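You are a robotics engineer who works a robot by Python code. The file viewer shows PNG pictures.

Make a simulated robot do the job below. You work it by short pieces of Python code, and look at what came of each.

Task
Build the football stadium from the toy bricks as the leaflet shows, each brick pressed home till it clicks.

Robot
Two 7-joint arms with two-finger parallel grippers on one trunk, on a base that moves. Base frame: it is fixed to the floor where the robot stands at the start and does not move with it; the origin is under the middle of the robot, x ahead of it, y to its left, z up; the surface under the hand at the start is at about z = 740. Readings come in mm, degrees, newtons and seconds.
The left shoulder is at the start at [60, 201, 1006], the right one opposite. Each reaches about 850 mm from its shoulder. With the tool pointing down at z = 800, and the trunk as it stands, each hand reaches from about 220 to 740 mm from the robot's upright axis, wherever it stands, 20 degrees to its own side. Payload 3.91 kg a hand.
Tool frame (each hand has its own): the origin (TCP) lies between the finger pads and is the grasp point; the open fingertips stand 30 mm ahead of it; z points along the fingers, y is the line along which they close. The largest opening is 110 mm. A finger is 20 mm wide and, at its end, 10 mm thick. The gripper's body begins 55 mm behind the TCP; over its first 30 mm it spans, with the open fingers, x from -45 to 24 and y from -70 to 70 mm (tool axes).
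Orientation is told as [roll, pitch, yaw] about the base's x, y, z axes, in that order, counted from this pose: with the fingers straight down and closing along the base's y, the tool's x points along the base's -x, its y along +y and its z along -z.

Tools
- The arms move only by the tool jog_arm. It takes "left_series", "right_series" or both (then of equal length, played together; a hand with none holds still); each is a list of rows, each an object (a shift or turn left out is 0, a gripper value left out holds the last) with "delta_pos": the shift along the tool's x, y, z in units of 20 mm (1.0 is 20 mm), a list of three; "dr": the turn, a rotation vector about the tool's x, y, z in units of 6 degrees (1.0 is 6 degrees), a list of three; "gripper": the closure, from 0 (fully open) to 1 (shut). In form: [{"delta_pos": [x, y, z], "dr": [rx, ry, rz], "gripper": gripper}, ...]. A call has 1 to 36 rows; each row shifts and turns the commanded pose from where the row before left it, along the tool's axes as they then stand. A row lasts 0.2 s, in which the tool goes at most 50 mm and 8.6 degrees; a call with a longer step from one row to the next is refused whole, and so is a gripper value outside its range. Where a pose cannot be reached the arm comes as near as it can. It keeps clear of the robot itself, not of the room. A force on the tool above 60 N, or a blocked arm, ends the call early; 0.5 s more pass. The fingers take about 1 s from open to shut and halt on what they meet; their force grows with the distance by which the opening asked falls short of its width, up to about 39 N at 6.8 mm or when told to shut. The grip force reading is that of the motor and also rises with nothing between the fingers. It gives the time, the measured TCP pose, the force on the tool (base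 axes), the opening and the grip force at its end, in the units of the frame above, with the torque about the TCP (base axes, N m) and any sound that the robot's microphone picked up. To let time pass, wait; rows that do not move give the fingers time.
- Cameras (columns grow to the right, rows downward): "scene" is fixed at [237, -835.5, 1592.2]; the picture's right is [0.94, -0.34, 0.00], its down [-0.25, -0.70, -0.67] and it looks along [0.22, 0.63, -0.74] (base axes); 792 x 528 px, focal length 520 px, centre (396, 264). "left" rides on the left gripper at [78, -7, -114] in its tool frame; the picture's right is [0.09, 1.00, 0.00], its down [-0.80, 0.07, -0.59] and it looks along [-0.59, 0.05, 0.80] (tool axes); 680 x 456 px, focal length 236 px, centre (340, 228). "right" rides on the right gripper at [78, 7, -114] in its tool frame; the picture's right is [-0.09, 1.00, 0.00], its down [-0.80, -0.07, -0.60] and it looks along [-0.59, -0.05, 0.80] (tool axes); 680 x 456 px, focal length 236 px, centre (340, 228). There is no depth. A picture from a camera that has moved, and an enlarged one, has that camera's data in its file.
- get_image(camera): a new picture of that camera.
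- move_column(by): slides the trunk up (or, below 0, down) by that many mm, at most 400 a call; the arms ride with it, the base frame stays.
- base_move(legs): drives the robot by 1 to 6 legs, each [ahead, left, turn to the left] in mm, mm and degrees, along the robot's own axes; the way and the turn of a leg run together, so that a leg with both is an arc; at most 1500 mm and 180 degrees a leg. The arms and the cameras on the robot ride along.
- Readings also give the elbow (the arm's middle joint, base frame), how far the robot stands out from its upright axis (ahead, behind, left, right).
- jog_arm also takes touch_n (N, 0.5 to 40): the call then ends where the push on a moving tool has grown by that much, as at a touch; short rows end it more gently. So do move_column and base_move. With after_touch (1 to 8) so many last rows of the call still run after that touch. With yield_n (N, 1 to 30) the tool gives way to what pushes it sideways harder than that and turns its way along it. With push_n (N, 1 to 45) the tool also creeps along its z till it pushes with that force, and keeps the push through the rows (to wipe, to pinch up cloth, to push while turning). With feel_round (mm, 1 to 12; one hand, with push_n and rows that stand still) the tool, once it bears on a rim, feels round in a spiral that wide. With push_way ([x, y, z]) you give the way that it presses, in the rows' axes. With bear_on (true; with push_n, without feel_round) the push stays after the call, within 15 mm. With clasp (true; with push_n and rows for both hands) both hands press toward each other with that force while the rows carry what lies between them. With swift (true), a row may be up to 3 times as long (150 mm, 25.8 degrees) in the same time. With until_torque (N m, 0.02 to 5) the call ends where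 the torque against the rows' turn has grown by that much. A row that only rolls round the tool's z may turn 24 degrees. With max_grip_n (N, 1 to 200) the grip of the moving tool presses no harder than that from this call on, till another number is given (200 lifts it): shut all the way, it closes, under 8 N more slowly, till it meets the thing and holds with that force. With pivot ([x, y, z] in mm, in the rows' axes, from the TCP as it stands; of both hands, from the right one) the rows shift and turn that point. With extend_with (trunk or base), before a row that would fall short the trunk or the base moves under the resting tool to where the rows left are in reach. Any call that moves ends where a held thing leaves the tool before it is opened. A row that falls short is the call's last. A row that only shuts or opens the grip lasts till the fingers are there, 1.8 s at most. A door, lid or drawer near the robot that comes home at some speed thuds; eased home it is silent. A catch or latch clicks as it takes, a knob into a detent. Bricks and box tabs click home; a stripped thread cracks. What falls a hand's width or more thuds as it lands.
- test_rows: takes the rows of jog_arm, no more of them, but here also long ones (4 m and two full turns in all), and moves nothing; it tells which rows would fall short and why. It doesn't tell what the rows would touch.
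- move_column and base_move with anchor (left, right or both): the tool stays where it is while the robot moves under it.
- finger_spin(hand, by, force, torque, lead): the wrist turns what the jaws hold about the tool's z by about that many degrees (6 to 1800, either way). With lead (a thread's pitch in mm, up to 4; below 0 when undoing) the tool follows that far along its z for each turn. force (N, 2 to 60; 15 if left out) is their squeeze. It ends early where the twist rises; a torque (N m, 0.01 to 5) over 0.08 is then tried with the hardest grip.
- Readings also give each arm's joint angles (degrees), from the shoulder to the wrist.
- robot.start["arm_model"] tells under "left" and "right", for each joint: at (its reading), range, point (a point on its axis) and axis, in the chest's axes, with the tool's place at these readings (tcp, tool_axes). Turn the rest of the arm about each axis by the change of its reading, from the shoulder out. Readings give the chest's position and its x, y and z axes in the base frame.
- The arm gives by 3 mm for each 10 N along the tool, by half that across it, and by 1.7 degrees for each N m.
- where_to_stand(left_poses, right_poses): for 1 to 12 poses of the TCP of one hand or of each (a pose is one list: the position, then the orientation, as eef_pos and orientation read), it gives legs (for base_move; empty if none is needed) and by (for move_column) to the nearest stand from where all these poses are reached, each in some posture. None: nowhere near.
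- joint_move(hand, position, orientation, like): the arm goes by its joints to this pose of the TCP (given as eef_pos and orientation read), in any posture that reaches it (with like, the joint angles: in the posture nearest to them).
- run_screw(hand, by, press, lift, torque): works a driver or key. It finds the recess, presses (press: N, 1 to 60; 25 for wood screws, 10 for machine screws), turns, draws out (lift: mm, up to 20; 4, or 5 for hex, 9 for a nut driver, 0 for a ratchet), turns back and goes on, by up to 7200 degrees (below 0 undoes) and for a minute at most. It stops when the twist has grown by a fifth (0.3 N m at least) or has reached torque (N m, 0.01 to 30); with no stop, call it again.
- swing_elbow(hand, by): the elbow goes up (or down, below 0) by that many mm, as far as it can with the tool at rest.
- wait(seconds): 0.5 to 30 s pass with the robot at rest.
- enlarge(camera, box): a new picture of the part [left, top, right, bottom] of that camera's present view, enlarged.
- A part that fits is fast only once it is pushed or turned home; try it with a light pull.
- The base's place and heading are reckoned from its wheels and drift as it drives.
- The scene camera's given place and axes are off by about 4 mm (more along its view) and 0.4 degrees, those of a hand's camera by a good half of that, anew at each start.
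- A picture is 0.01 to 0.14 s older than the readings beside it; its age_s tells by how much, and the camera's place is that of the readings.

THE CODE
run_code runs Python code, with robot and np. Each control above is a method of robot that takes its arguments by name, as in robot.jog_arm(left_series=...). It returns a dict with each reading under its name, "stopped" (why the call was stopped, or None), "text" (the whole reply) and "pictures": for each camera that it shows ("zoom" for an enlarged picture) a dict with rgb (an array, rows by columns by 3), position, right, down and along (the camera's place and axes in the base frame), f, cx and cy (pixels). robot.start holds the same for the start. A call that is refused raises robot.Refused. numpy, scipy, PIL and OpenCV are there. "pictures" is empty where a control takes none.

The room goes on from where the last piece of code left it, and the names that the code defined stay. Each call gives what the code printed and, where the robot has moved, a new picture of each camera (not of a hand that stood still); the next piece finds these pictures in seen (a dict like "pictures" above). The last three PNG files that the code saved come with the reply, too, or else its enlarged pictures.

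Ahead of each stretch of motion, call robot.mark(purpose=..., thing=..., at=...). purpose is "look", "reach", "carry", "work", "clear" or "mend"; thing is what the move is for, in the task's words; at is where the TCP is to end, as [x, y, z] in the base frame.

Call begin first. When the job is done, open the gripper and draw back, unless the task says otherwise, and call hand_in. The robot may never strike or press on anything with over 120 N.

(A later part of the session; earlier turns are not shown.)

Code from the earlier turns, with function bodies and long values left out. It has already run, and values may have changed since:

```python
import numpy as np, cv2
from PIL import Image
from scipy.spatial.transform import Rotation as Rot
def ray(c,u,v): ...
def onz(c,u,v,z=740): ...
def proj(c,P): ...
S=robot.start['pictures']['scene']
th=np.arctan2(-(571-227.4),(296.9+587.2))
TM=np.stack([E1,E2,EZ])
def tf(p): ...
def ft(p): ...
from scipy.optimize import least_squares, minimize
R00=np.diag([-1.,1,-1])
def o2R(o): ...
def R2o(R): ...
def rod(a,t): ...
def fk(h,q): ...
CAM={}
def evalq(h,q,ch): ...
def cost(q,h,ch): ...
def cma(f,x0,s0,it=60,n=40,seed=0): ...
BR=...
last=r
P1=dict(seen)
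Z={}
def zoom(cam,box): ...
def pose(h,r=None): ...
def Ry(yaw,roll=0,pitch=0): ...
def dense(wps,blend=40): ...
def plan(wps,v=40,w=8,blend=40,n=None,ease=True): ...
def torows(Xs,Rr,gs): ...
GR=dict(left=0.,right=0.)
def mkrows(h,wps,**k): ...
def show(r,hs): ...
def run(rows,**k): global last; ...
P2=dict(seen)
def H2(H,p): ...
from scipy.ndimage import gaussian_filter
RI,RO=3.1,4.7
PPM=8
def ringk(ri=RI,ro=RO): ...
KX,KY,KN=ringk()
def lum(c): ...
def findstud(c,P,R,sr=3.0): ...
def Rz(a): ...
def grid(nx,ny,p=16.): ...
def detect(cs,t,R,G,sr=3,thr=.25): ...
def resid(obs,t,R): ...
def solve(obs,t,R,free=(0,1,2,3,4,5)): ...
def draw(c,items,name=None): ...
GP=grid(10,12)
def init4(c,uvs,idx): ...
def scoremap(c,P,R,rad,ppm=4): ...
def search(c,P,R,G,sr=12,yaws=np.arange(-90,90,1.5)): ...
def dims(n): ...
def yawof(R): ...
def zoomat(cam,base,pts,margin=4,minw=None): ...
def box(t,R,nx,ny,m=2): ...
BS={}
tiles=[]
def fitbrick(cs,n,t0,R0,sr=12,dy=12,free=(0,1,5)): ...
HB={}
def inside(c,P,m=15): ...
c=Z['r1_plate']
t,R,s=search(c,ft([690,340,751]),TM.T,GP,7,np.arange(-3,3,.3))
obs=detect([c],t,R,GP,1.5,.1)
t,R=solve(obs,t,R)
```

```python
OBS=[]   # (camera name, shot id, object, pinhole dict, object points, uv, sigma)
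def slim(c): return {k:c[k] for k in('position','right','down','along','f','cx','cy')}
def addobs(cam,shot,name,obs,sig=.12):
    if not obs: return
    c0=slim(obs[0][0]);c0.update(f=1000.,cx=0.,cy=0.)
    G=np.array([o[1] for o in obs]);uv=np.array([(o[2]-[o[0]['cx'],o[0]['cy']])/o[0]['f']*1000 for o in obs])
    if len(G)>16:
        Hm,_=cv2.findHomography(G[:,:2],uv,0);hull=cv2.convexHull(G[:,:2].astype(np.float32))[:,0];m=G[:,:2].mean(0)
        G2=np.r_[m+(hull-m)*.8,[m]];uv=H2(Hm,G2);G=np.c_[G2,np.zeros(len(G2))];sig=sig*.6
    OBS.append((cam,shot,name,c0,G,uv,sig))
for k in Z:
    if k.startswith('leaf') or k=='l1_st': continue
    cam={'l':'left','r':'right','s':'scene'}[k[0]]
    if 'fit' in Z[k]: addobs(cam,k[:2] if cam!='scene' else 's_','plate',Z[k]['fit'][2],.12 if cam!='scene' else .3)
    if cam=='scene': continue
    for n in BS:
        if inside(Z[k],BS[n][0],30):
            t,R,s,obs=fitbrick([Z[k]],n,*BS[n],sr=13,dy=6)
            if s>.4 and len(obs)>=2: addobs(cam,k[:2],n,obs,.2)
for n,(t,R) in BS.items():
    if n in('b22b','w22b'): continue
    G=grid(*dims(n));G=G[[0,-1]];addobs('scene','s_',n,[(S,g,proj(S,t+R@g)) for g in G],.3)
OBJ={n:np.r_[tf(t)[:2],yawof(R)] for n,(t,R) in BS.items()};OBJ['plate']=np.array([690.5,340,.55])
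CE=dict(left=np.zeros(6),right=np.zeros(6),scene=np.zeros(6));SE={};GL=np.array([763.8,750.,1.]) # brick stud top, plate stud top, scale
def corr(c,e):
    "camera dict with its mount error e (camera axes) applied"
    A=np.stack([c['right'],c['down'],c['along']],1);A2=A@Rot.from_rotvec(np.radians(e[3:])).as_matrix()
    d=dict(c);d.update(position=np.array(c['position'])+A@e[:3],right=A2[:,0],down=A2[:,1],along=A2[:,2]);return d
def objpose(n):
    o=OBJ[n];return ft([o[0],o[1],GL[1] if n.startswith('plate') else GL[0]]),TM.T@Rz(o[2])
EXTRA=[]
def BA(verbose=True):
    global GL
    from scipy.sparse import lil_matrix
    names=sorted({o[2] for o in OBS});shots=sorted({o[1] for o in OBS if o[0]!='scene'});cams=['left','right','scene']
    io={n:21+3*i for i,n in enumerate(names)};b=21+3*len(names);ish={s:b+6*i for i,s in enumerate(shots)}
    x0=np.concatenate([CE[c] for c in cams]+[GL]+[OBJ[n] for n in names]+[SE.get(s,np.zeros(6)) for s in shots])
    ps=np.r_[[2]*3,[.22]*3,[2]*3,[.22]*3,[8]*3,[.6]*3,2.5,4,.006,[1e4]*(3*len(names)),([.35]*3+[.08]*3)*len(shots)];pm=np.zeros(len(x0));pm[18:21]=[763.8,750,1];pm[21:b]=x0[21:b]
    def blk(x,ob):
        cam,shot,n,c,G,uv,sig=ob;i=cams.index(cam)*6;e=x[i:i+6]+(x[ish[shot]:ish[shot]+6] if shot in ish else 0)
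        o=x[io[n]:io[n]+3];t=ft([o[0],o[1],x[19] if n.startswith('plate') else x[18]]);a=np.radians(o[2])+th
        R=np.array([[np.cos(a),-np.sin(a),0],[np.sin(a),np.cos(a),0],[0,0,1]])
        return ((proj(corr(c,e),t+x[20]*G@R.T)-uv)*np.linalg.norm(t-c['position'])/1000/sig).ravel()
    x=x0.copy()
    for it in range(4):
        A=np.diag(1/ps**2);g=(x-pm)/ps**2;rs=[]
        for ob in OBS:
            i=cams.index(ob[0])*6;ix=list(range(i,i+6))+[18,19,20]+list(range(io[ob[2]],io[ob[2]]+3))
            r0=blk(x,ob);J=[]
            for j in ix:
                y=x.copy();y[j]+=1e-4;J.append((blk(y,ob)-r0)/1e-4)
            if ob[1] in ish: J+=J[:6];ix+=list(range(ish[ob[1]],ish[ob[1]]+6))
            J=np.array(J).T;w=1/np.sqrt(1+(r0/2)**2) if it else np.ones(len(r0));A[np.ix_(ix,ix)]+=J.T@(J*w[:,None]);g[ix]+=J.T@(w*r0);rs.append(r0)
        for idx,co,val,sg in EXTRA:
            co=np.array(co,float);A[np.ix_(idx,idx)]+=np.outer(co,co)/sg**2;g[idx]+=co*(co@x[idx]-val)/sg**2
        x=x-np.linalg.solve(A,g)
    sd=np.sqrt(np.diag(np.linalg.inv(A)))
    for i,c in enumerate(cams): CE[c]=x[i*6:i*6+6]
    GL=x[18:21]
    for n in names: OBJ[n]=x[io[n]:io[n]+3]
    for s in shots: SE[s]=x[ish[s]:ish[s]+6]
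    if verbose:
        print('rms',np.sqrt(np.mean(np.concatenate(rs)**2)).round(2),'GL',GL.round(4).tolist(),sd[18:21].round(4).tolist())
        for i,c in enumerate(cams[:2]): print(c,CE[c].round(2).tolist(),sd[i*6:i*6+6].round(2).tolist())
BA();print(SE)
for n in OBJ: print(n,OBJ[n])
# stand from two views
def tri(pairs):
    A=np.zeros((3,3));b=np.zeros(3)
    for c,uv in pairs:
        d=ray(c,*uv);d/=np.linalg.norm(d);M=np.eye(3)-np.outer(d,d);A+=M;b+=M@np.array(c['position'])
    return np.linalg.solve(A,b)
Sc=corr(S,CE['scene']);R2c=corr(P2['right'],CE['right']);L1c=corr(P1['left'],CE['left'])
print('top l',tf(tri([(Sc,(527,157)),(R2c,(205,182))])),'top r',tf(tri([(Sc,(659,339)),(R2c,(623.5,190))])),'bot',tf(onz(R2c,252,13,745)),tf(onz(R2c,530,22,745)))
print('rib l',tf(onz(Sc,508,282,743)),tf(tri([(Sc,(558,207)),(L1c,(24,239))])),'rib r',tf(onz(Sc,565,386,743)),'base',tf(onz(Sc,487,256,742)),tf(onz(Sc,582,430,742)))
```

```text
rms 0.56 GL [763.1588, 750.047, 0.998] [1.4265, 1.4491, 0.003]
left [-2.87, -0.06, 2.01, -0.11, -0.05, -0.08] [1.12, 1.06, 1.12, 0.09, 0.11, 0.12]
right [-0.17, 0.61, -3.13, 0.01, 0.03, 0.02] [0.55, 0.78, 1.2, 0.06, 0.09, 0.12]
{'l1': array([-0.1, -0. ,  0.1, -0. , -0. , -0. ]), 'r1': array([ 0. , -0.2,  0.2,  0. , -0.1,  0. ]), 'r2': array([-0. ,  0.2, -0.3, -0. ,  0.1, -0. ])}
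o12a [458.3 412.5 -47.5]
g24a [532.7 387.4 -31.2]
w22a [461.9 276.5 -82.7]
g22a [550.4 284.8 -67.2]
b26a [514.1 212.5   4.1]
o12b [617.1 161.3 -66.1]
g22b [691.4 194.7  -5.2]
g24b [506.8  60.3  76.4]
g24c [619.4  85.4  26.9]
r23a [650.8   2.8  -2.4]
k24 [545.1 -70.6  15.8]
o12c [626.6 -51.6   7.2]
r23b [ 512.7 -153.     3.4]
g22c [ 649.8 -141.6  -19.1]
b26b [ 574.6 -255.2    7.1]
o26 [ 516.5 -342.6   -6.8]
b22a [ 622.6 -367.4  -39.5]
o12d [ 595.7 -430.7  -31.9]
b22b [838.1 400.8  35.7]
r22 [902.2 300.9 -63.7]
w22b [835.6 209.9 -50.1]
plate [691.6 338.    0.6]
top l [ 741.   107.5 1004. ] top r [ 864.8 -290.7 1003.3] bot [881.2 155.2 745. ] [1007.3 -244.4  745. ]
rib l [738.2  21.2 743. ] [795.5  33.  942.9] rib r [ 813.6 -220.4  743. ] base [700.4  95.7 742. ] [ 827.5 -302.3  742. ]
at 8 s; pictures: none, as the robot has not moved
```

```python
def quadpts(a,b,c,d,n=24,m=16): 
    a,b,c,d=map(np.array,(a,b,c,d));return np.array([(1-u)*((1-v)*a+v*d)+u*((1-v)*b+v*c) for u in np.linspace(0,1,n) for v in np.linspace(0,1,m)],float)
STAND=np.vstack([quadpts([1010,-245,742],[884,156,742],[741,108,1004],[865,-291,1004],44,30),quadpts([738,21,742],[905,73,742],[795,38,943],[795,38,943],12,12),quadpts([813,-220,742],[980,-168,742],[870,-203,943],[870,-203,943],12,12)])@TM
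def handsph(p,R,w):
    o=[([0,s*(w/2+6),z],13) for s in(-1,1) for z in(20,0,-20,-40)]+[([-10,y,-70],37) for y in(-45,0,45)]+[([0,y,-110],45) for y in(-20,20)]+[([92,0,-130],33),([55,0,-150],20),([0,0,-160],48),([0,0,-205],62)]
    return np.array([p+R@np.array(a,float) for a,r in o]),np.array([r for a,r in o])
from scipy.spatial import cKDTree
KT=cKDTree(STAND)
def rowposes(h,rows):
    p,R=pose(h);out=[];g=GR[h]
    for r in rows:
        p=p+R@np.array(r.get('delta_pos',[0,0,0]))*20;R=R@Rot.from_rotvec(np.radians(np.array(r.get('dr',[0,0,0]))*6)).as_matrix();g=r.get('gripper',g);out.append((p,R,g))
    return out
def check(h,rows,test=True):
    o='left' if h=='right' else 'right';Co,ro=handsph(*pose(o),last[o+'_width']);el=np.array(last[o+'_elbow']);wr=Co[-1]
    Co=np.vstack([Co,[el+(wr-el)*a for a in np.linspace(0,1,6)]]);ro=np.r_[ro,[60]*6]
    ds=[];do=[]
    for p,R,g in rowposes(h,rows):
        Cc,rr=handsph(p,R,110*(1-g));ds.append((KT.query(Cc)[0]-rr).min());do.append((np.linalg.norm(Cc[:,None]-Co[None],axis=2)-rr[:,None]-ro[None]).min())
    txt=robot.test_rows(**{h+'_series':rows})['text'].split('\n')[0:-1] if test else []
    print('rows',len(rows),'clear of stand %.0f, of other arm %.0f'%(min(ds),min(do)),txt)
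    return min(ds),min(do),(not test) or 'every row is in reach' in ' '.join(txt)
def gclose(w): return 1-w/110.3
LOOSE=set(BS)
def fingergap(n,yaw,w):
    t,_=objpose(n);R=Ry(yaw);F=np.array([t+R@[x,s*(w/2+y),0] for s in(-1,1) for x in np.linspace(-10,10,5) for y in(0,6,12)]);best=(999,'')
    for m in LOOSE-{n}|{'plate'}:
        tt,RR=objpose(m);nx,ny=(10,12) if m=='plate' else dims(m);d=np.abs((F-tt)@RR)[:,:2]-[nx*8,ny*8];d=np.linalg.norm(np.maximum(d,0),axis=1).min()
        best=min(best,(round(d,1),m))
    return best
ZG=lambda:GL[0]-4.6-11.2+30
n='g24a';o=OBJ[n];print(fingergap(n,o[2],58))
tgt=ft([o[0],o[1],ZG()+45])
rows=mkrows('left',[(ft([o[0]+25,o[1]-12,ZG()+95]),Ry(o[2]*.9),gclose(62)),(tgt,Ry(o[2]),gclose(58))],blend=50)
ds,do,ok=check('left',rows)
if ok and ds>15:
    robot.mark(purpose='reach',thing='grey 2x4 brick',at=list(ft([o[0],o[1],ZG()])))
    r=run(dict(left=rows));print('aim',tf(tgt))
```

```text
(np.float64(48.3), 'plate')
rows 8 clear of stand 130, of other arm 186 []
at 8 s; pictures: scene
```

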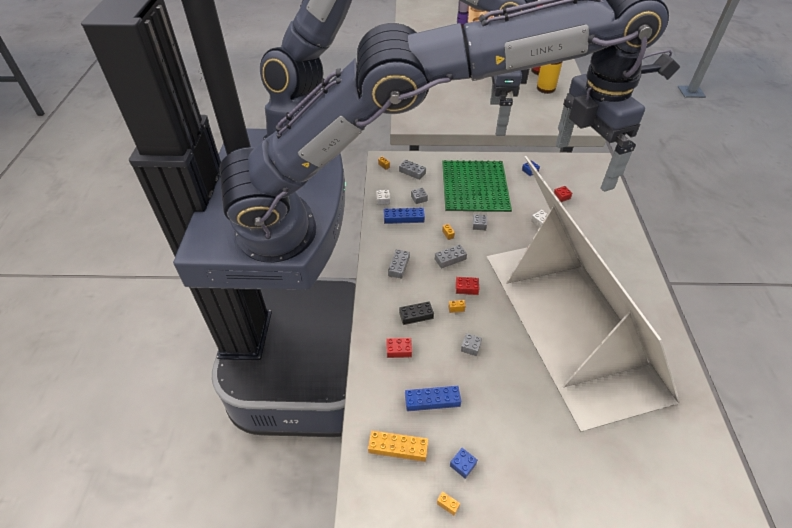

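```python
def check(h,rows,test=True):
    o='left' if h=='right' else 'right';Co,ro=handsph(*pose(o),last[o+'_width']);el=np.array(last[o+'_elbow']);wr=Co[-1]
    Co=np.vstack([Co,[el+(wr-el)*a for a in np.linspace(0,1,6)]]);ro=np.r_[ro,[60]*6]
    ds=[];do=[]
    for p,R,g in rowposes(h,rows):
        Cc,rr=handsph(p,R,110*(1-g));ds.append((KT.query(Cc)[0]-rr).min());do.append((np.linalg.norm(Cc[:,None]-Co[None],axis=2)-rr[:,None]-ro[None]).min())
    txt=robot.test_rows(**{h+'_series':rows})['text'] if test else 'every row is in reach'
    print('rows',len(rows),'clear of stand %.0f, of other arm %.0f;'%(min(ds),min(do)),txt)
    return min(ds),min(do),'every row is in reach' in txt
ds,do,ok=check('left',rows)
if ok and ds>15:
    robot.mark(purpose='reach',thing='grey 2x4 brick',at=list(ft([o[0],o[1],ZG()])))
    r=run(dict(left=rows));print('aim',tf(tgt))
```

```text
rows 8 clear of stand 130, of other arm 186; every row is in reach
t=9.9 stopped=None
left T[533.1 385.4 822.4] ori[ -0.1  -0.2 -31.2] F[1.  0.2 0.4] M[-0.04, 0.01, -0.04] w=58.0 gf=0.0 q=[-16, 28, -13, 129, -31, 28, 1]
left joints allow a turn about the tool's z of: [200.0, -260.0]
aim [532.7 387.4 822.4]
at 10 s; pictures: scene, left
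```

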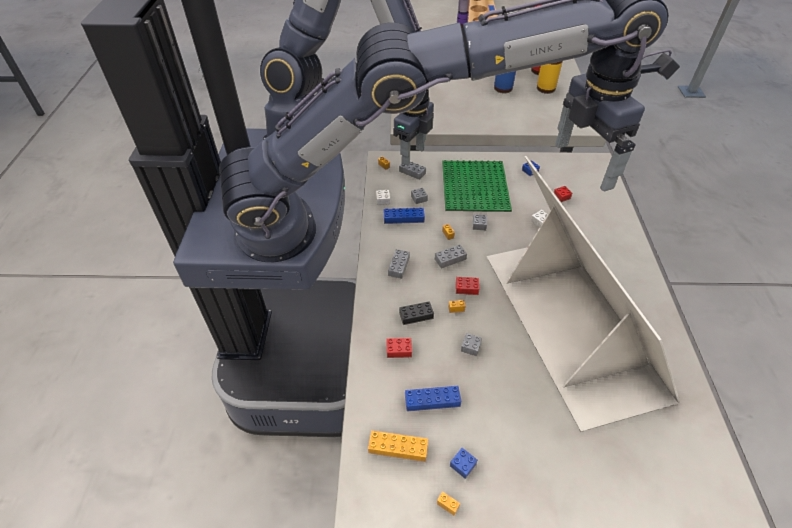

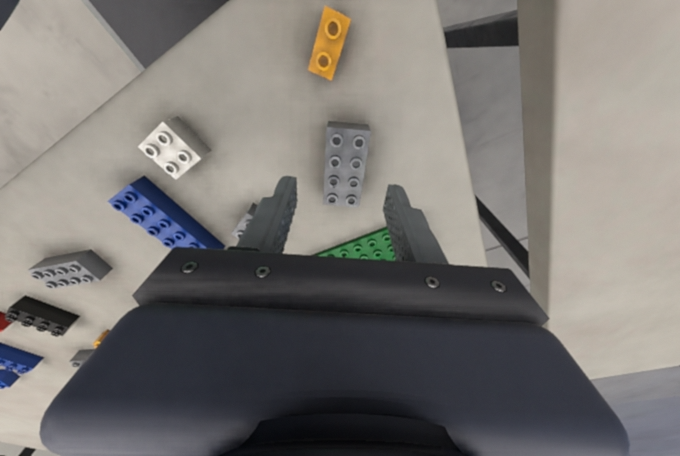

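```python
NS=[2]
def camnow(h):
    return robot.get_image(camera=h)['pictures'][h]
def cz(h,c): return corr(c,CE[h])
def lookbricks(h,names,base=None,add=True,sr=6):
    base=base or seen[h];NS[0]+=1;shot=h[0]+str(NS[0]);out={};ims=[]
    for n in names:
        t0,R0=objpose(n);nx,ny=dims(n);bc=cz(h,base)
        if not inside(bc,t0,10): continue
        z=zoomat(h,bc,box(t0,R0,nx,ny,4));c=cz(h,z)
        t,R,s,obs=fitbrick([c],n,t0,R0,sr=sr,dy=4.5)
        if s<.35 or len(obs)<2: print(n,'poor',s);continue
        print(n,tf(t),'d',tf(t-t0),'yaw %.1f s %.2f n %d res %.2f'%(yawof(R),s,len(obs),resid(obs,t,R).std()))
        out[n]=(t,R);ims.append(draw(c,[(t,R,grid(nx,ny))]))
        if add: addobs(h,shot,n,[(z,)+o[1:] for o in obs],.12)
    if ims: Image.fromarray(ims[0]).save('a.png')
    return out,shot
m,shot=lookbricks('left',['g24a','o12a','w22a','b26a'])
BA();print(OBJ['g24a'],SE[shot])
c=seen['left'];p,R=pose('left');print(R.T@(c['position']-p))
z=zoom('left',[255,140,425,254]);Z['lfing']=z;im=np.ascontiguousarray(z['rgb'].copy())
for e,col in((np.zeros(6),(255,0,0)),(CE['left'],(0,255,0))):
  for s in(-1,1):
    for x in(-10,10):
        for y in(0,10):
            u,v=proj(corr(z,e),p+R@[x,s*(29+y),30]);cv2.circle(im,(int(u),int(v)),2,col,-1)
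Image.fromarray(im).save('b.png')
```

```text
g24a [530.2 388.  763.2] d [-2.5  0.6  0. ] yaw -31.2 s 0.67 n 8 res 0.09
o12a [455.4 413.2 763.2] d [-2.8  0.8  0. ] yaw -47.6 s 0.76 n 2 res 0.03
w22a [459.1 276.7 763.2] d [-2.7  0.2  0. ] yaw -82.7 s 0.70 n 4 res 0.01
b26a [511.6 212.9 763.2] d [-2.6  0.4  0. ] yaw 4.1 s 0.36 n 9 res 0.09
rms 0.59 GL [762.3886, 749.2225, 1.0019] [1.214, 1.2226, 0.0013]
left [-1.3, -0.05, 2.14, -0.13, -0.03, -0.13] [0.62, 0.85, 1.01, 0.07, 0.07, 0.08]
right [-0.42, 0.46, -4.34, 0.01, 0.06, -0.03] [0.36, 0.74, 1.03, 0.06, 0.07, 0.08]
[531.6 389.1 -31.1] [ 0.1 -0.1  0.8 -0.1 -0.  -0. ]
[  79.4   -6.6 -114.5]
at 10 s; pictures: a.png, b.png
```

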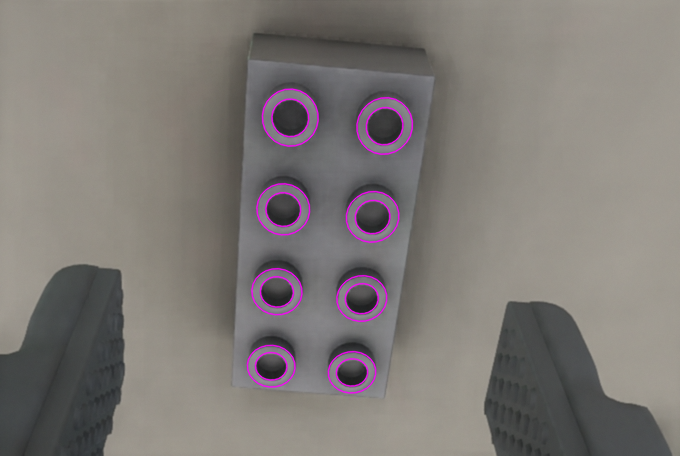

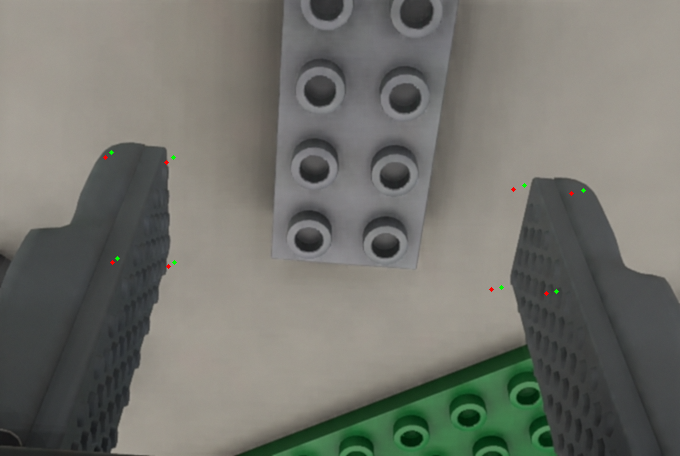

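```python
r=robot.get_image(camera='left');print(r['text']);print(r.keys())
c=r['pictures']['left'];print(c['position'].tolist(),seen['left']['position'].tolist(),last['left_eef_pos'],last['left_orientation'])
def camtool(h,c):
    A=np.stack([c['right'],c['down'],c['along']],1);s=1 if h=='left' else -1
    Rc=CAMN[h];R=A@Rc.T;u,_,vt=np.linalg.svd(R);R=u@vt
    return np.array(c['position'])-R@np.array([78,-7*s,-114.]),R
CAMN=dict(left=CAM['left'][1],right=CAM['right'][1])
p,R=camtool('left',c);print(tf(p),R2o(TM@R))
for h,c,pp in [('right',P1['right'],[491.0,-259.9,1045.8]),('right',P2['right'],last['right_eef_pos']),('left',P1['left'],[774.0,24.7,988.7]),('left',P2.get('left',P1['left']),[774.0,24.7,988.7])]:
    p,R=camtool(h,c);print(h,R.T@(p-pp),R2o(R).round(2).tolist())
for h in('left','right'):
    t,R,_=fk(h,np.array(last[h+'_joint angles']));A=np.array(last['chest axes']).T;print(h,tf(A@t+last['chest position']),tf(last[h+'_eef_pos']))
print(last['text'])
```

```text
taken
dict_keys(['stopped', 'text', 'taken', 'pictures'])
[582.7, 225.4, 936.6] [582.7, 225.4, 936.6] [636.5, 166.1, 822.4] [-0.1, -0.2, -52.4]
[531.8 386.6 822.7] [  0.   -0.  -31.4]
right [-1.6  0.6 -0.2] [-0.06, 0.09, -20.89]
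right [ 1.1 -2.2  1.6] [0.04, -0.07, -177.19]
left [-1.4  0.3  1.5] [0.07, 0.06, -21.23]
left [-1.1  0.5  1.5] [0.06, 0.05, -21.22]
left [531.  384.8 823.3] [533.1 385.4 822.4]
right [ 800.5  -11.  1103.9] [ 802.5  -11.1 1102.9]
time: 9.9
left_eef_pos: [636.5, 166.1, 822.4]
left_orientation: [-0.1, -0.2, -52.4]
left_contact_force: [1.0, 0.2, 0.4]
left_moment: [-0.04, 0.01, -0.04]
left_width: 58.0
left_grip_force: 0.0
left_joint angles: [-16.1, 27.7, -12.6, 129.4, -30.7, 28.5, 1.1]
left_elbow: [546.5, 288.7, 1304.2]
right_eef_pos: [744.0, -301.1, 1102.9]
right_orientation: [0.2, -0.1, -177.3]
right_contact_force: [0.5, -0.2, -0.2]
right_moment: [0.0, 0.03, 0.0]
right_width: 110.3
right_grip_force: 0.0
right_joint angles: [-12.9, 47.1, -10.9, 32.5, -12.5, 102.4, 159.0]
right_elbow: [451.8, -207.0, 1240.8]
left joints allow a turn about the tool's z of: [200.0, -260.0]
trunk travel left (down, up): [-450.0, 140.0]
robot x, y, heading: [255.3, 118.6, -21.0]
stands out: [708.0, 287.0, 323.0, 287.0]
chest position: [255.0, 116.7, 1006.0]
chest axes: [[0.933, -0.3598, -0.0021], [0.3598, 0.933, 0.0], [0.002, -0.0007, 1.0]]
at 10 s; pictures: none, as the robot has not moved
```

```python
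for h,s in(('left',1),('right',-1)):
    a=np.array([-78,7*s,106.]);a/=np.linalg.norm(a);rr=np.array([7*s,78,0.]);rr/=np.linalg.norm(rr);CAMN[h]=np.stack([rr,np.cross(a,rr),a],1)
print(CAMN['left'].round(4).tolist())
import inspect
SHOT_SD=[.7]*3+[.08]*3
def BA(verbose=True):
    global GL
    names=sorted({o[2] for o in OBS});shots=sorted({o[1] for o in OBS if o[0]!='scene'});cams=['left','right','scene']
    io={n:21+3*i for i,n in enumerate(names)};b=21+3*len(names);ish={s:b+6*i for i,s in enumerate(shots)}
    x0=np.concatenate([CE[c] for c in cams]+[GL]+[OBJ[n] for n in names]+[SE.get(s,np.zeros(6)) for s in shots])
    ps=np.r_[[2]*3,[.22]*3,[2]*3,[.22]*3,[8]*3,[.6]*3,2.5,4,.002,[1e4]*(3*len(names)),SHOT_SD*len(shots)];pm=np.zeros(len(x0));pm[18:21]=[763.8,750,1];pm[21:b]=x0[21:b]
    def blk(x,ob):
        cam,shot,n,c,G,uv,sig=ob;i=cams.index(cam)*6;e=x[i:i+6]+(x[ish[shot]:ish[shot]+6] if shot in ish else 0)
        o=x[io[n]:io[n]+3];t=ft([o[0],o[1],x[19] if n.startswith('plate') else x[18]]);a=np.radians(o[2])+th
        R=np.array([[np.cos(a),-np.sin(a),0],[np.sin(a),np.cos(a),0],[0,0,1]])
        return ((proj(corr(c,e),t+x[20]*G@R.T)-uv)*np.linalg.norm(t-c['position'])/1000/sig).ravel()
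    x=x0.copy()
    for it in range(3):
        A=np.diag(1/ps**2);g=(x-pm)/ps**2;rs=[]
        for ob in OBS:
            i=cams.index(ob[0])*6;ix=list(range(i,i+6))+[18,19,20]+list(range(io[ob[2]],io[ob[2]]+3))
            r0=blk(x,ob);J=[]
            for j in ix:
                y=x.copy();y[j]+=1e-4;J.append((blk(y,ob)-r0)/1e-4)
            if ob[1] in ish: J+=J[:6];ix+=list(range(ish[ob[1]],ish[ob[1]]+6))
            J=np.array(J).T;w=1/np.sqrt(1+(r0/2)**2) if it else np.ones(len(r0));A[np.ix_(ix,ix)]+=J.T@(J*w[:,None]);g[ix]+=J.T@(w*r0);rs.append(r0)
        for idx,co,val,sg in EXTRA:
            co=np.array(co,float);A[np.ix_(idx,idx)]+=np.outer(co,co)/sg**2;g[idx]+=co*(co@x[idx]-val)/sg**2
        x=x-np.linalg.solve(A,g)
    sd=np.sqrt(np.diag(np.linalg.inv(A)))
    for i,c in enumerate(cams): CE[c]=x[i*6:i*6+6]
    GL=x[18:21]
    for n in names: OBJ[n]=x[io[n]:io[n]+3]
    for s in shots: SE[s]=x[ish[s]:ish[s]+6]
    if verbose:
        print('rms',np.sqrt(np.mean(np.concatenate(rs)**2)).round(2),'GL',GL.round(4).tolist(),sd[18:21].round(4).tolist())
        for i,c in enumerate(cams[:2]): print(c,CE[c].round(2).tolist(),sd[i*6:i*6+6].round(2).tolist())
BA();print(SE,OBJ['g24a'])
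EST=dict(left=camtool('left',corr(seen['left'],SE[shot])),right=camtool('right',corr(P2['right'],SE['r2'])))
def reading(h,r=None):
    r=r or last;return np.array(r[h+'_eef_pos'],float),o2R(r[h+'_orientation'])
def pose(h,r=None):
    return reading(h,r) if r is not None else EST[h]
def run(rows,**k):
    global last
    ends={h:rowposes(h,v)[-1] for h,v in rows.items()};prev=last
    r=robot.jog_arm(**{h+'_series':v for h,v in rows.items()},**k);last=r;show(r,rows.keys())
    for h,v in rows.items():
        if r['stopped'] is None and 'push_n' not in k:
            EST[h]=ends[h][:2];GR[h]=ends[h][2];print('   planned',tf(EST[h][0]),R2o(TM@EST[h][1]))
        else:
            EST[h]=(EST[h][0]+reading(h,r)[0]-reading(h,prev)[0],ends[h][1] if 'push_n' in k else reading(h,r)[1]);GR[h]=ends[h][2] if r['stopped'] is None else GR[h]
    return r
print(tf(EST['left'][0]),R2o(TM@EST['left'][1]))
o=OBJ['g24a'];g=ft([o[0],o[1],ZG()])
rows=mkrows('left',[(g+[0,0,20],Ry(o[2])),(g,None,gclose(50))],v=20,blend=10)
r=run(dict(left=rows+[dict(gripper=1.)]))
```

```text
[[0.0894, -0.8011, -0.5918], [0.996, 0.0719, 0.0531], [0.0, -0.5942, 0.8043]]
rms 0.58 GL [762.7145, 749.5479, 1.0008] [1.2388, 1.2466, 0.0014]
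left [-1.43, 0.13, 2.23, -0.15, -0.07, -0.12] [0.84, 1.0, 1.11, 0.07, 0.08, 0.1]
right [-0.36, 0.53, -3.93, 0.01, 0.06, -0.01] [0.6, 0.84, 1.09, 0.06, 0.08, 0.09]
{'l1': array([-0.3, -0.2, -0.8,  0. ,  0. , -0. ]), 'r1': array([ 0.2, -0.3,  0. ,  0. , -0.1,  0. ]), 'r2': array([-0.3,  0.3, -0.5, -0. ,  0.1, -0. ]), 'l3': array([ 0.1,  0.2,  1. , -0. , -0. , -0. ])} [531.9 388.7 -31.2]
[532.6 386.2 822. ] [  0.   -0.1 -31.4]
t=12.0 stopped=None
left T[530.9 388.1 776.7] ori[ -0.2   0.2 -30.8] F[ 0.7 -0.8  1.4] M[0.0, -0.05, -0.02] w=30.7 gf=38.6 q=[-16, 37, -16, 129, -34, 19, 4]
left joints allow a turn about the tool's z of: [210.0, -260.0]
   planned [531.9 388.7 776.9] [  0.    0.  -31.2]
at 12 s; pictures: scene, left
```

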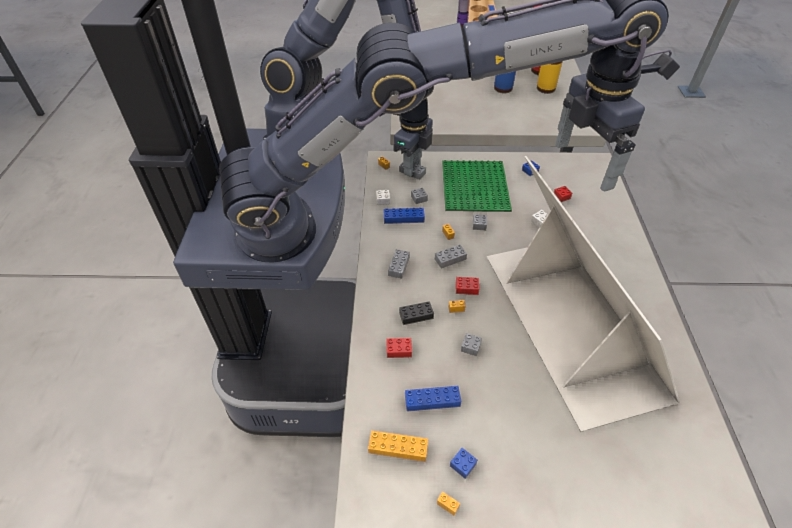

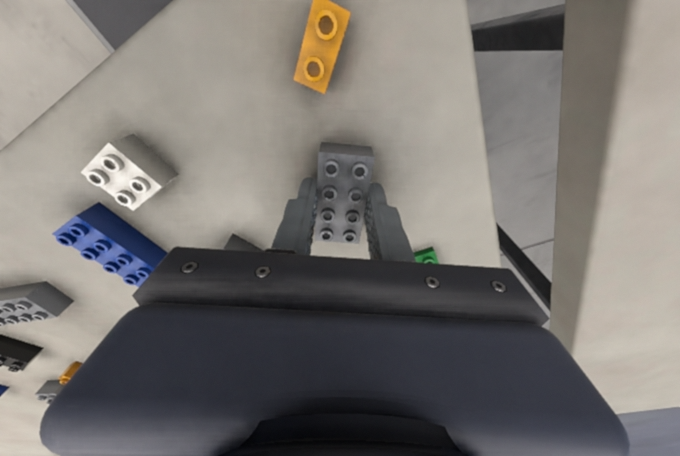

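```python
def toolcam(h,z):
    "the camera of picture z, expressed in the tool frame, with the mount error applied"
    s=1 if h=='left' else -1;A=CAMN[h];d=dict(z);d.update(position=np.array([78,-7*s,-114.]),right=A[:,0],down=A[:,1],along=A[:,2]);return corr(d,CE[h])
RB0=np.diag([1.,-1,-1])
def held(h,n,t0=None,turn=0,name='b.png',base=None):
    base=base or seen[h];nx,ny=dims(n);G=grid(nx,ny);R0=RB0@Rz(turn);t0=np.array([0,0,14.2]) if t0 is None else t0
    z=zoomat(h,toolcam(h,base),box(t0,R0,nx,ny,6),margin=6);c=toolcam(h,z)
    t,R,s=search(c,t0,R0,G,4,np.arange(-3,3.1,1))
    obs=detect([c],t,R,G,2,.3)
    if len(obs)>=4:
        for it in range(2): t,R=solve(obs,t,R,(0,1,2,5));obs=detect([c],t,R,G,1.,.3)
        t6,R6=solve(obs,t,R);e=resid(obs,t6,R6).std()
        print('held6',t6.round(2).tolist(),Rot.from_matrix(R0.T@R6).as_euler('xyz',degrees=True).round(2).tolist(),'res %.3f'%e)
    else: t,R=solve(obs,t,R,(0,1,5));t6,R6=t,R
    print('held4',t.round(2).tolist(),Rot.from_matrix(R0.T@R).as_euler('xyz',degrees=True).round(2).tolist(),'n',len(obs),'res %.3f'%resid(obs,t,R).std())
    im=draw(c,[(t6,R6,G)])
    Image.fromarray(im).save(name)
    return dict(t=t,R=R,t6=t6,R6=R6,obs=obs,c=c,z=z)
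m,shot=lookbricks('left',['o12a','w22a']);BA();print(SE[shot])
p,R=camtool('left',seen['left']);print('camtool',tf(p),R2o(TM@R));p,R=camtool('left',corr(seen['left'],SE[shot]));print('camtool corr',tf(p),R2o(TM@R))
hd=held('left','g24a')
```

```text
o12a [457.6 413.9 762.7] d [0.5 0.1 0. ] yaw -47.4 s 0.74 n 2 res 0.03
w22a [461.8 276.8 762.7] d [ 0.9 -0.6  0. ] yaw -82.6 s 0.68 n 4 res 0.04
rms 0.58 GL [762.8676, 749.7093, 1.0004] [1.2255, 1.2327, 0.0014]
left [-1.62, 0.08, 2.34, -0.14, -0.09, -0.08] [0.82, 0.98, 1.08, 0.07, 0.08, 0.09]
right [-0.33, 0.58, -3.88, 0.01, 0.05, -0.01] [0.58, 0.83, 1.08, 0.06, 0.08, 0.09]
[-0.2 -0.4  0.2  0.  -0.1  0.1]
camtool [532.8 389.6 776.6] [ -0.2   0.2 -30.7]
camtool corr [532.4 389.4 776.1] [ -0.2   0.2 -30.8]
held6 [-0.23, -0.98, 13.02] [-0.58, 0.85, -0.21] res 0.105
held4 [0.23, -1.02, 12.19] [0.0, 0.0, -0.2] n 8 res 0.127
at 12 s; pictures: a.png, b.png
```

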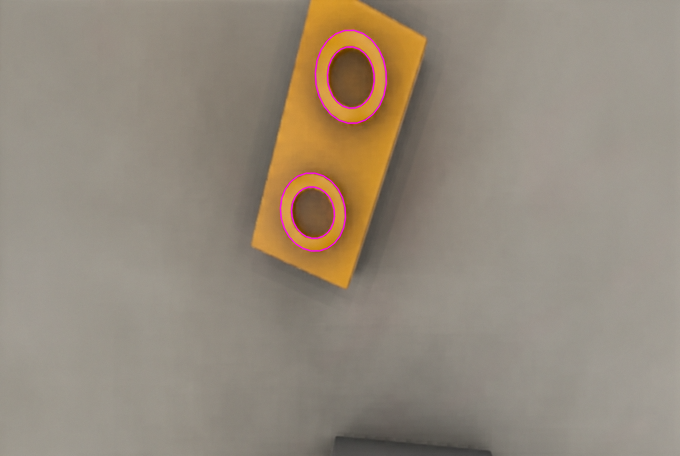

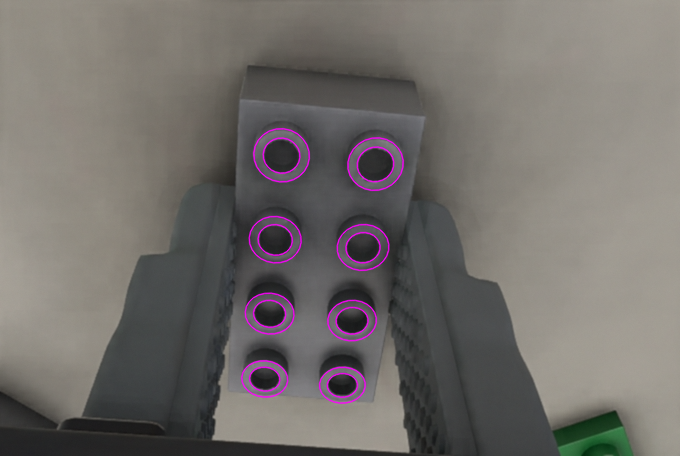

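```python
print(resid(hd['obs'],hd['t6'],hd['R6']).round(2).tolist(),[round(o[3],2) for o in hd['obs']])
def rectify(c,P,R,rad=7,k=20):
    n=int(rad*k);y,x=np.mgrid[-n:n+1,-n:n+1]/k;uv=proj(c,P+x[...,None]*R[:,0]+y[...,None]*R[:,1]).astype(np.float32)
    return cv2.remap(c['rgb'],uv[...,0]-.5,uv[...,1]-.5,cv2.INTER_CUBIC)
ims=[]
for g in grid(4,2):
    im=rectify(hd['c'],hd['t6']+hd['R6']@g,hd['R6']);im=np.clip(im.astype(float)*1.8,0,255).astype(np.uint8)
    for rr in(RI,RO):
        for a in np.linspace(0,6.28,24): cv2.circle(im,(int(140+rr*20*np.cos(a)),int(140+rr*20*np.sin(a))),1,(255,0,255),-1)
    ims.append(im)
Image.fromarray(np.vstack([np.hstack(ims[0::2]),np.hstack(ims[1::2])])).save('a.png')
Image.fromarray(np.clip(cv2.resize(hd['z']['rgb'],None,fx=2,fy=2,interpolation=cv2.INTER_CUBIC)*1.5,0,255).astype(np.uint8)).save('b.png')
c=Z['l1_o12b'];t,R,s,obs=fitbrick([c],'o12b',*objpose('o12b'));im=rectify(c,t+R@[8,0,0],R).astype(float).mean(2)
y,x=np.mgrid[-140:141,-140:141]/20;rr=np.hypot(x,y);pr=np.array([im[(rr>=a)&(rr<a+.1)].mean() for a in np.arange(2,6,.1)]);print([(round(a+.1,1),round(d,1)) for a,d in zip(np.arange(2,6,.1).tolist(),np.diff(pr).tolist())])
```

```text
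[[0.07, 0.03], [0.03, 0.01], [-0.15, -0.0], [-0.2, -0.04], [0.07, -0.01], [0.31, -0.01], [-0.01, -0.01], [-0.05, 0.04]] [0.44, 0.46, 0.43, 0.47, 0.63, 0.55, 0.78, 0.78]
[(2.1, -0.1), (2.2, 0.1), (2.3, 0.1), (2.4, 0.0), (2.5, -0.0), (2.6, 0.4), (2.7, 3.4), (2.8, 10.0), (2.9, 17.5), (3.0, 20.1), (3.1, 16.9), (3.2, 11.1), (3.3, 5.4), (3.4, 1.5), (3.5, 0.2), (3.6, -0.1), (3.7, -0.1), (3.8, 0.1), (3.9, 0.1), (4.0, 0.0), (4.1, 0.3), (4.2, 0.2), (4.3, -1.0), (4.4, -4.6), (4.5, -10.6), (4.6, -13.8), (4.7, -10.5), (4.8, -4.1), (4.9, 0.1), (5.0, 0.6), (5.1, 0.1), (5.2, 0.0), (5.3, 0.1), (5.4, 0.3), (5.5, 0.3), (5.6, 0.5), (5.7, 0.7), (5.8, 1.0), (5.9, 1.1)]
at 12 s; pictures: a.png, b.png
```

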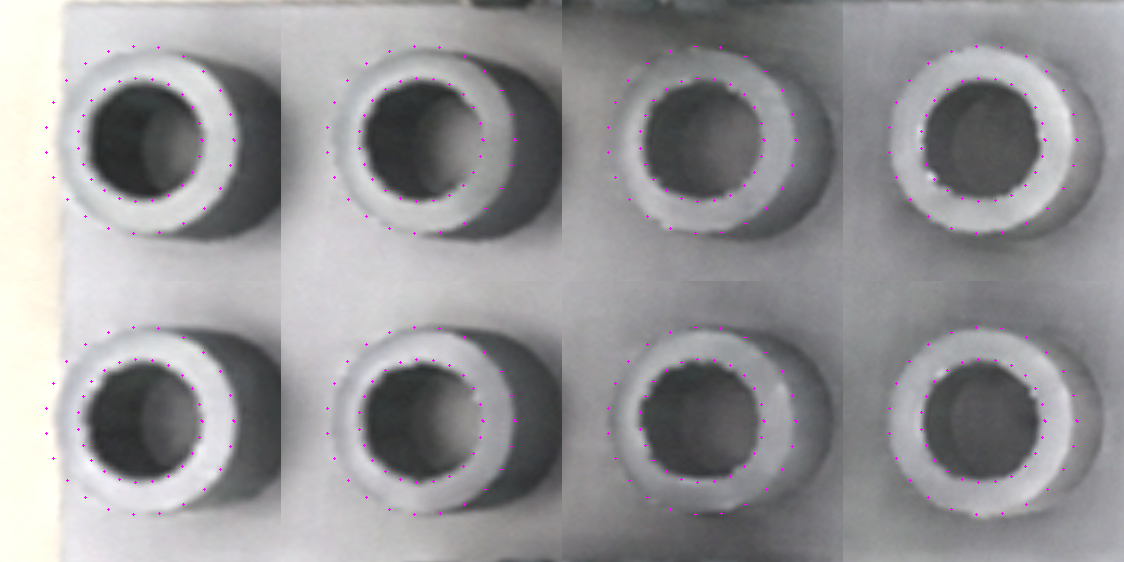

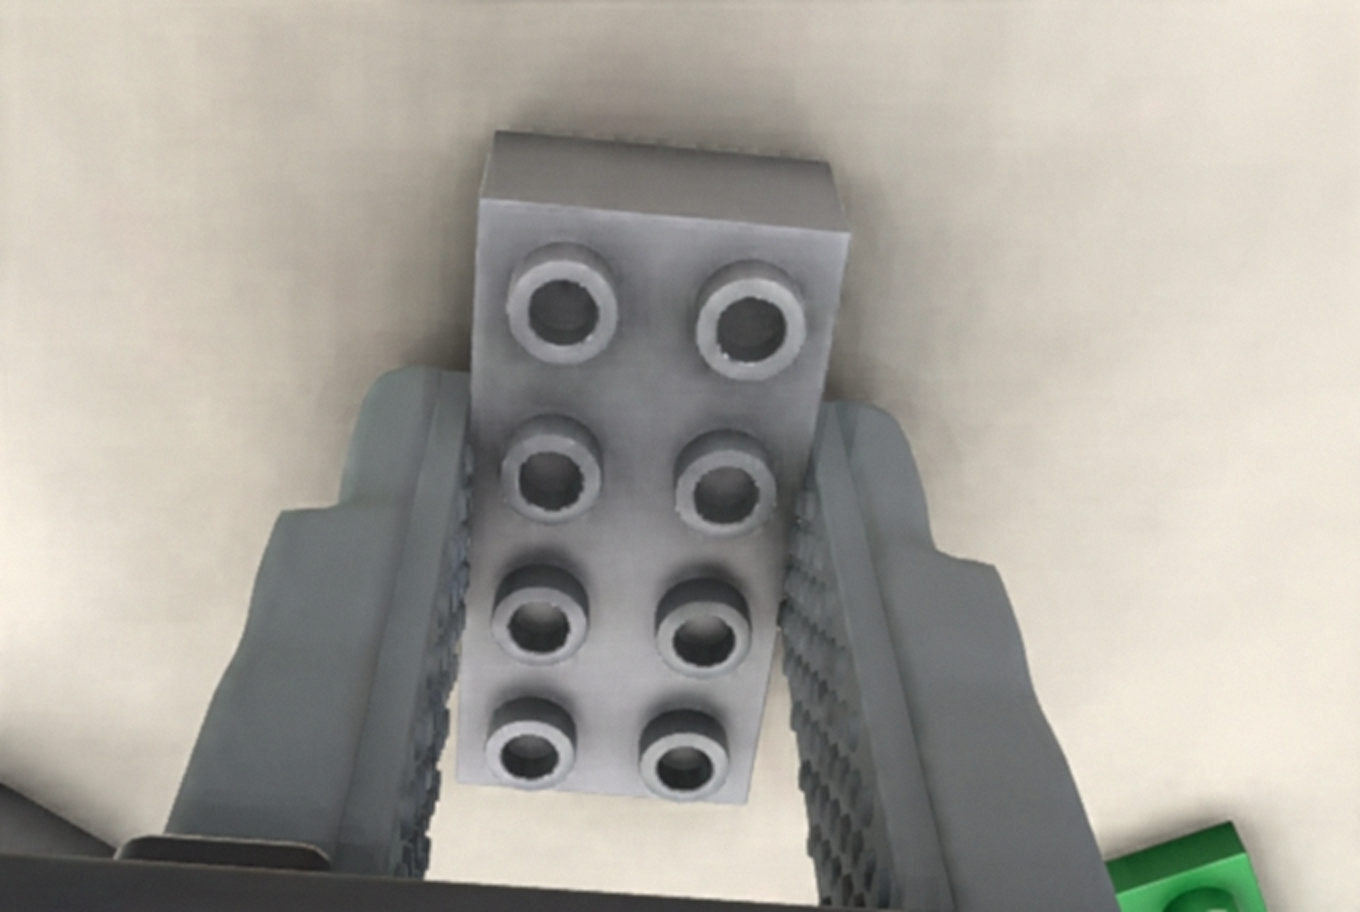

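```python
RI,RO=3.0,4.6;KX,KY,KN=ringk(RI,RO)
_find0=findstud
_an=np.linspace(0,2*np.pi,48,endpoint=False);_U=np.c_[np.cos(_an),np.sin(_an)];_rr=np.arange(2.0,5.61,.04)
def findstud(c,P,R,sr=3.0):
    f=_find0(c,P,R,sr)
    if f is None: return None
    off=f[2].copy()
    if 'lin' not in c: c['lin']=c['rgb'].astype(np.float32).mean(2)
    for it,win in enumerate((.7,.4)):
        xy=off+_U[:,None,:]*_rr[None,:,None];uv=proj(c,P+xy[...,:1]*R[:,0]+xy[...,1:]*R[:,1]).astype(np.float32)
        I=cv2.remap(c['lin'],uv[...,0]-.5,uv[...,1]-.5,cv2.INTER_CUBIC,borderMode=cv2.BORDER_REPLICATE)
        g=gaussian_filter(I,(.6,2.5),order=(0,1),mode=('wrap','nearest'));A=[];b=[];w=[]
        for k,(r0,gg) in enumerate(((RI,g),(RO,np.abs(g)))):
            m=np.abs(_rr-r0)<win;i=gg[:,m].argmax(1);v=gg[:,m].max(1);ok=(i>0)&(i<m.sum()-1)&(v>0)
            A.append(np.c_[_U,np.full(48,1-k),np.full(48,k)][ok]);b.append((_rr[m][i]-r0)[ok]);w.append((np.minimum(v/(np.median(v)+1e-6),1)*(1 if k==0 else .6))[ok])
        A=np.vstack(A);b=np.concatenate(b);w0=np.concatenate(w);w=w0
        if len(b)<20: return f
        for j in range(5):
            x=np.linalg.solve(A.T@(A*w[:,None])+np.diag([.1,.1,5,5]),A.T@(w*b));w=w0/(1+((A@x-b)/.1)**2)
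        off=off+x[:2]
    return proj(c,P+off[0]*R[:,0]+off[1]*R[:,1]),f[1],off
hd=held('left','g24a');print(resid(hd['obs'],hd['t6'],hd['R6']).round(2).tolist())
for k in('l1_plate','r2_plate','r1_plate'):
    c=Z[k];t,R,_=c['fit'];obs=detect([c],t,R,GP,1.);t,R=solve(obs,t,R);print(k,tf(t).round(2).tolist(),Rot.from_matrix(TM@R).as_euler('xyz',degrees=True).round(2).tolist(),resid(obs,t,R).std(0).round(3).tolist())
    c['fit']=(t,R,obs);OBS[:]=[o for o in OBS if not(o[1]==k[:2] and o[2]=='plate')];addobs({'l':'left','r':'right'}[k[0]],k[:2],'plate',obs)
BA()
```

```text
held6 [-0.22, -0.98, 12.99] [-0.23, 0.17, -0.18] res 0.015
held4 [-0.12, -0.99, 12.83] [0.0, 0.0, -0.19] n 8 res 0.022
[[0.02, 0.01], [0.01, 0.01], [-0.04, -0.02], [-0.01, 0.0], [0.02, 0.01], [-0.0, -0.02], [-0.0, 0.0], [0.0, 0.01]]
l1_plate [689.53, 341.44, 751.11] [0.22, 0.14, 0.56] [0.027, 0.027]
r2_plate [690.16, 339.08, 746.16] [0.06, -0.01, 0.53] [0.037, 0.033]
r1_plate [693.57, 339.23, 746.58] [-0.06, 0.05, 0.63] [0.032, 0.031]
rms 0.56 GL [762.8547, 749.9772, 0.9999] [1.2255, 1.2323, 0.0014]
left [-1.29, 0.1, 2.39, -0.13, -0.11, -0.1] [0.82, 0.98, 1.08, 0.07, 0.08, 0.09]
right [-0.26, 0.52, -3.85, 0.01, 0.05, -0.01] [0.58, 0.83, 1.08, 0.06, 0.08, 0.09]
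at 12 s; pictures: b.png
```

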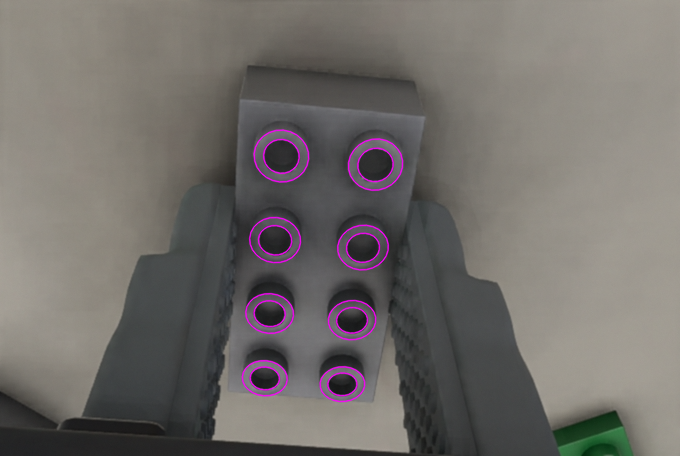

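```python
BH=19.2
def slot(r,c,layer): return np.array([(4.5-r)*16,(5.5-c)*16,BH*(layer+1)])
PL=['plate']
def toolfor(tp,Rp,s,yaw,tb,Rb,turn=0):
    "tool pose that seats the held brick (tb,Rb in the tool frame) in slot s of the plate (tp,Rp); yaw: tool yaw on the plate"
    Rw=Rp@Rz(yaw)@R00@RB0@Rz(turn);Rt=Rw@Rb.T
    return tp+Rp@s-Rt@tb,Rt
JOB={}
def carry(h,n,s,yaw,turn=0,lift=50,top=None,via=(),hover=14,thing='brick',go=True,tb=None,minds=12):
    tp,Rp=objpose(PL[0]);tb=hd['t'] if tb is None else tb;Rb=RB0@Rz(turn)
    pt,Rt=toolfor(tp,Rp,s,yaw,tb,Rb,turn);p,R=EST[h];top=max(p[2]+lift,pt[2]+hover+25) if top is None else top
    y0=R2o(TM@R)[2];y1=yaw+OBJ[PL[0]][2];pts=[np.r_[p[:2],top]]+[ft(v) for v in via]+[np.r_[pt[:2],top]]
    L=np.r_[0,np.cumsum([np.linalg.norm(b-a) for a,b in zip(pts,pts[1:])])];L=.08+.88*L/L[-1]
    dy=(y1-y0+180)%360-180
    rows=mkrows(h,[(q,Ry(y0+dy*l)) for q,l in zip(pts,L)]+[(pt+[0,0,hover],Rt)],blend=[30]+[60]*len(via)+[28])
    ds,do,ok=check(h,rows);JOB.update(h=h,n=n,s=s,yaw=yaw,turn=turn,thing=thing,pt=pt)
    if go and ok and ds>minds and do>30:
        robot.mark(purpose='carry',thing=thing,at=list(pt));LOOSE.discard(n);return run({h:rows})
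    print('NOT RUN')
EST['left']=camtool('left',corr(seen['left'],SE[shot]))
r=carry('left','g24a',slot(.5,1.5,0),-90,thing='grey 2x4 brick')
```

```text
rows 10 clear of stand 223, of other arm 287; every row is in reach
t=15.0 stopped=None
left T[754.9 404.4 798. ] ori[ -0.   -0.1 -89.5] F[0.1 0.1 0.4] M[0.02, 0.02, -0.02] w=30.7 gf=39.3 q=[5, 52, 8, 80, -34, 53, -68]
left joints allow a turn about the tool's z of: [120.0, -290.0]
   planned [755.8 404.3 796. ] [  0.    0.  -89.4]
at 15 s; pictures: scene, left
```

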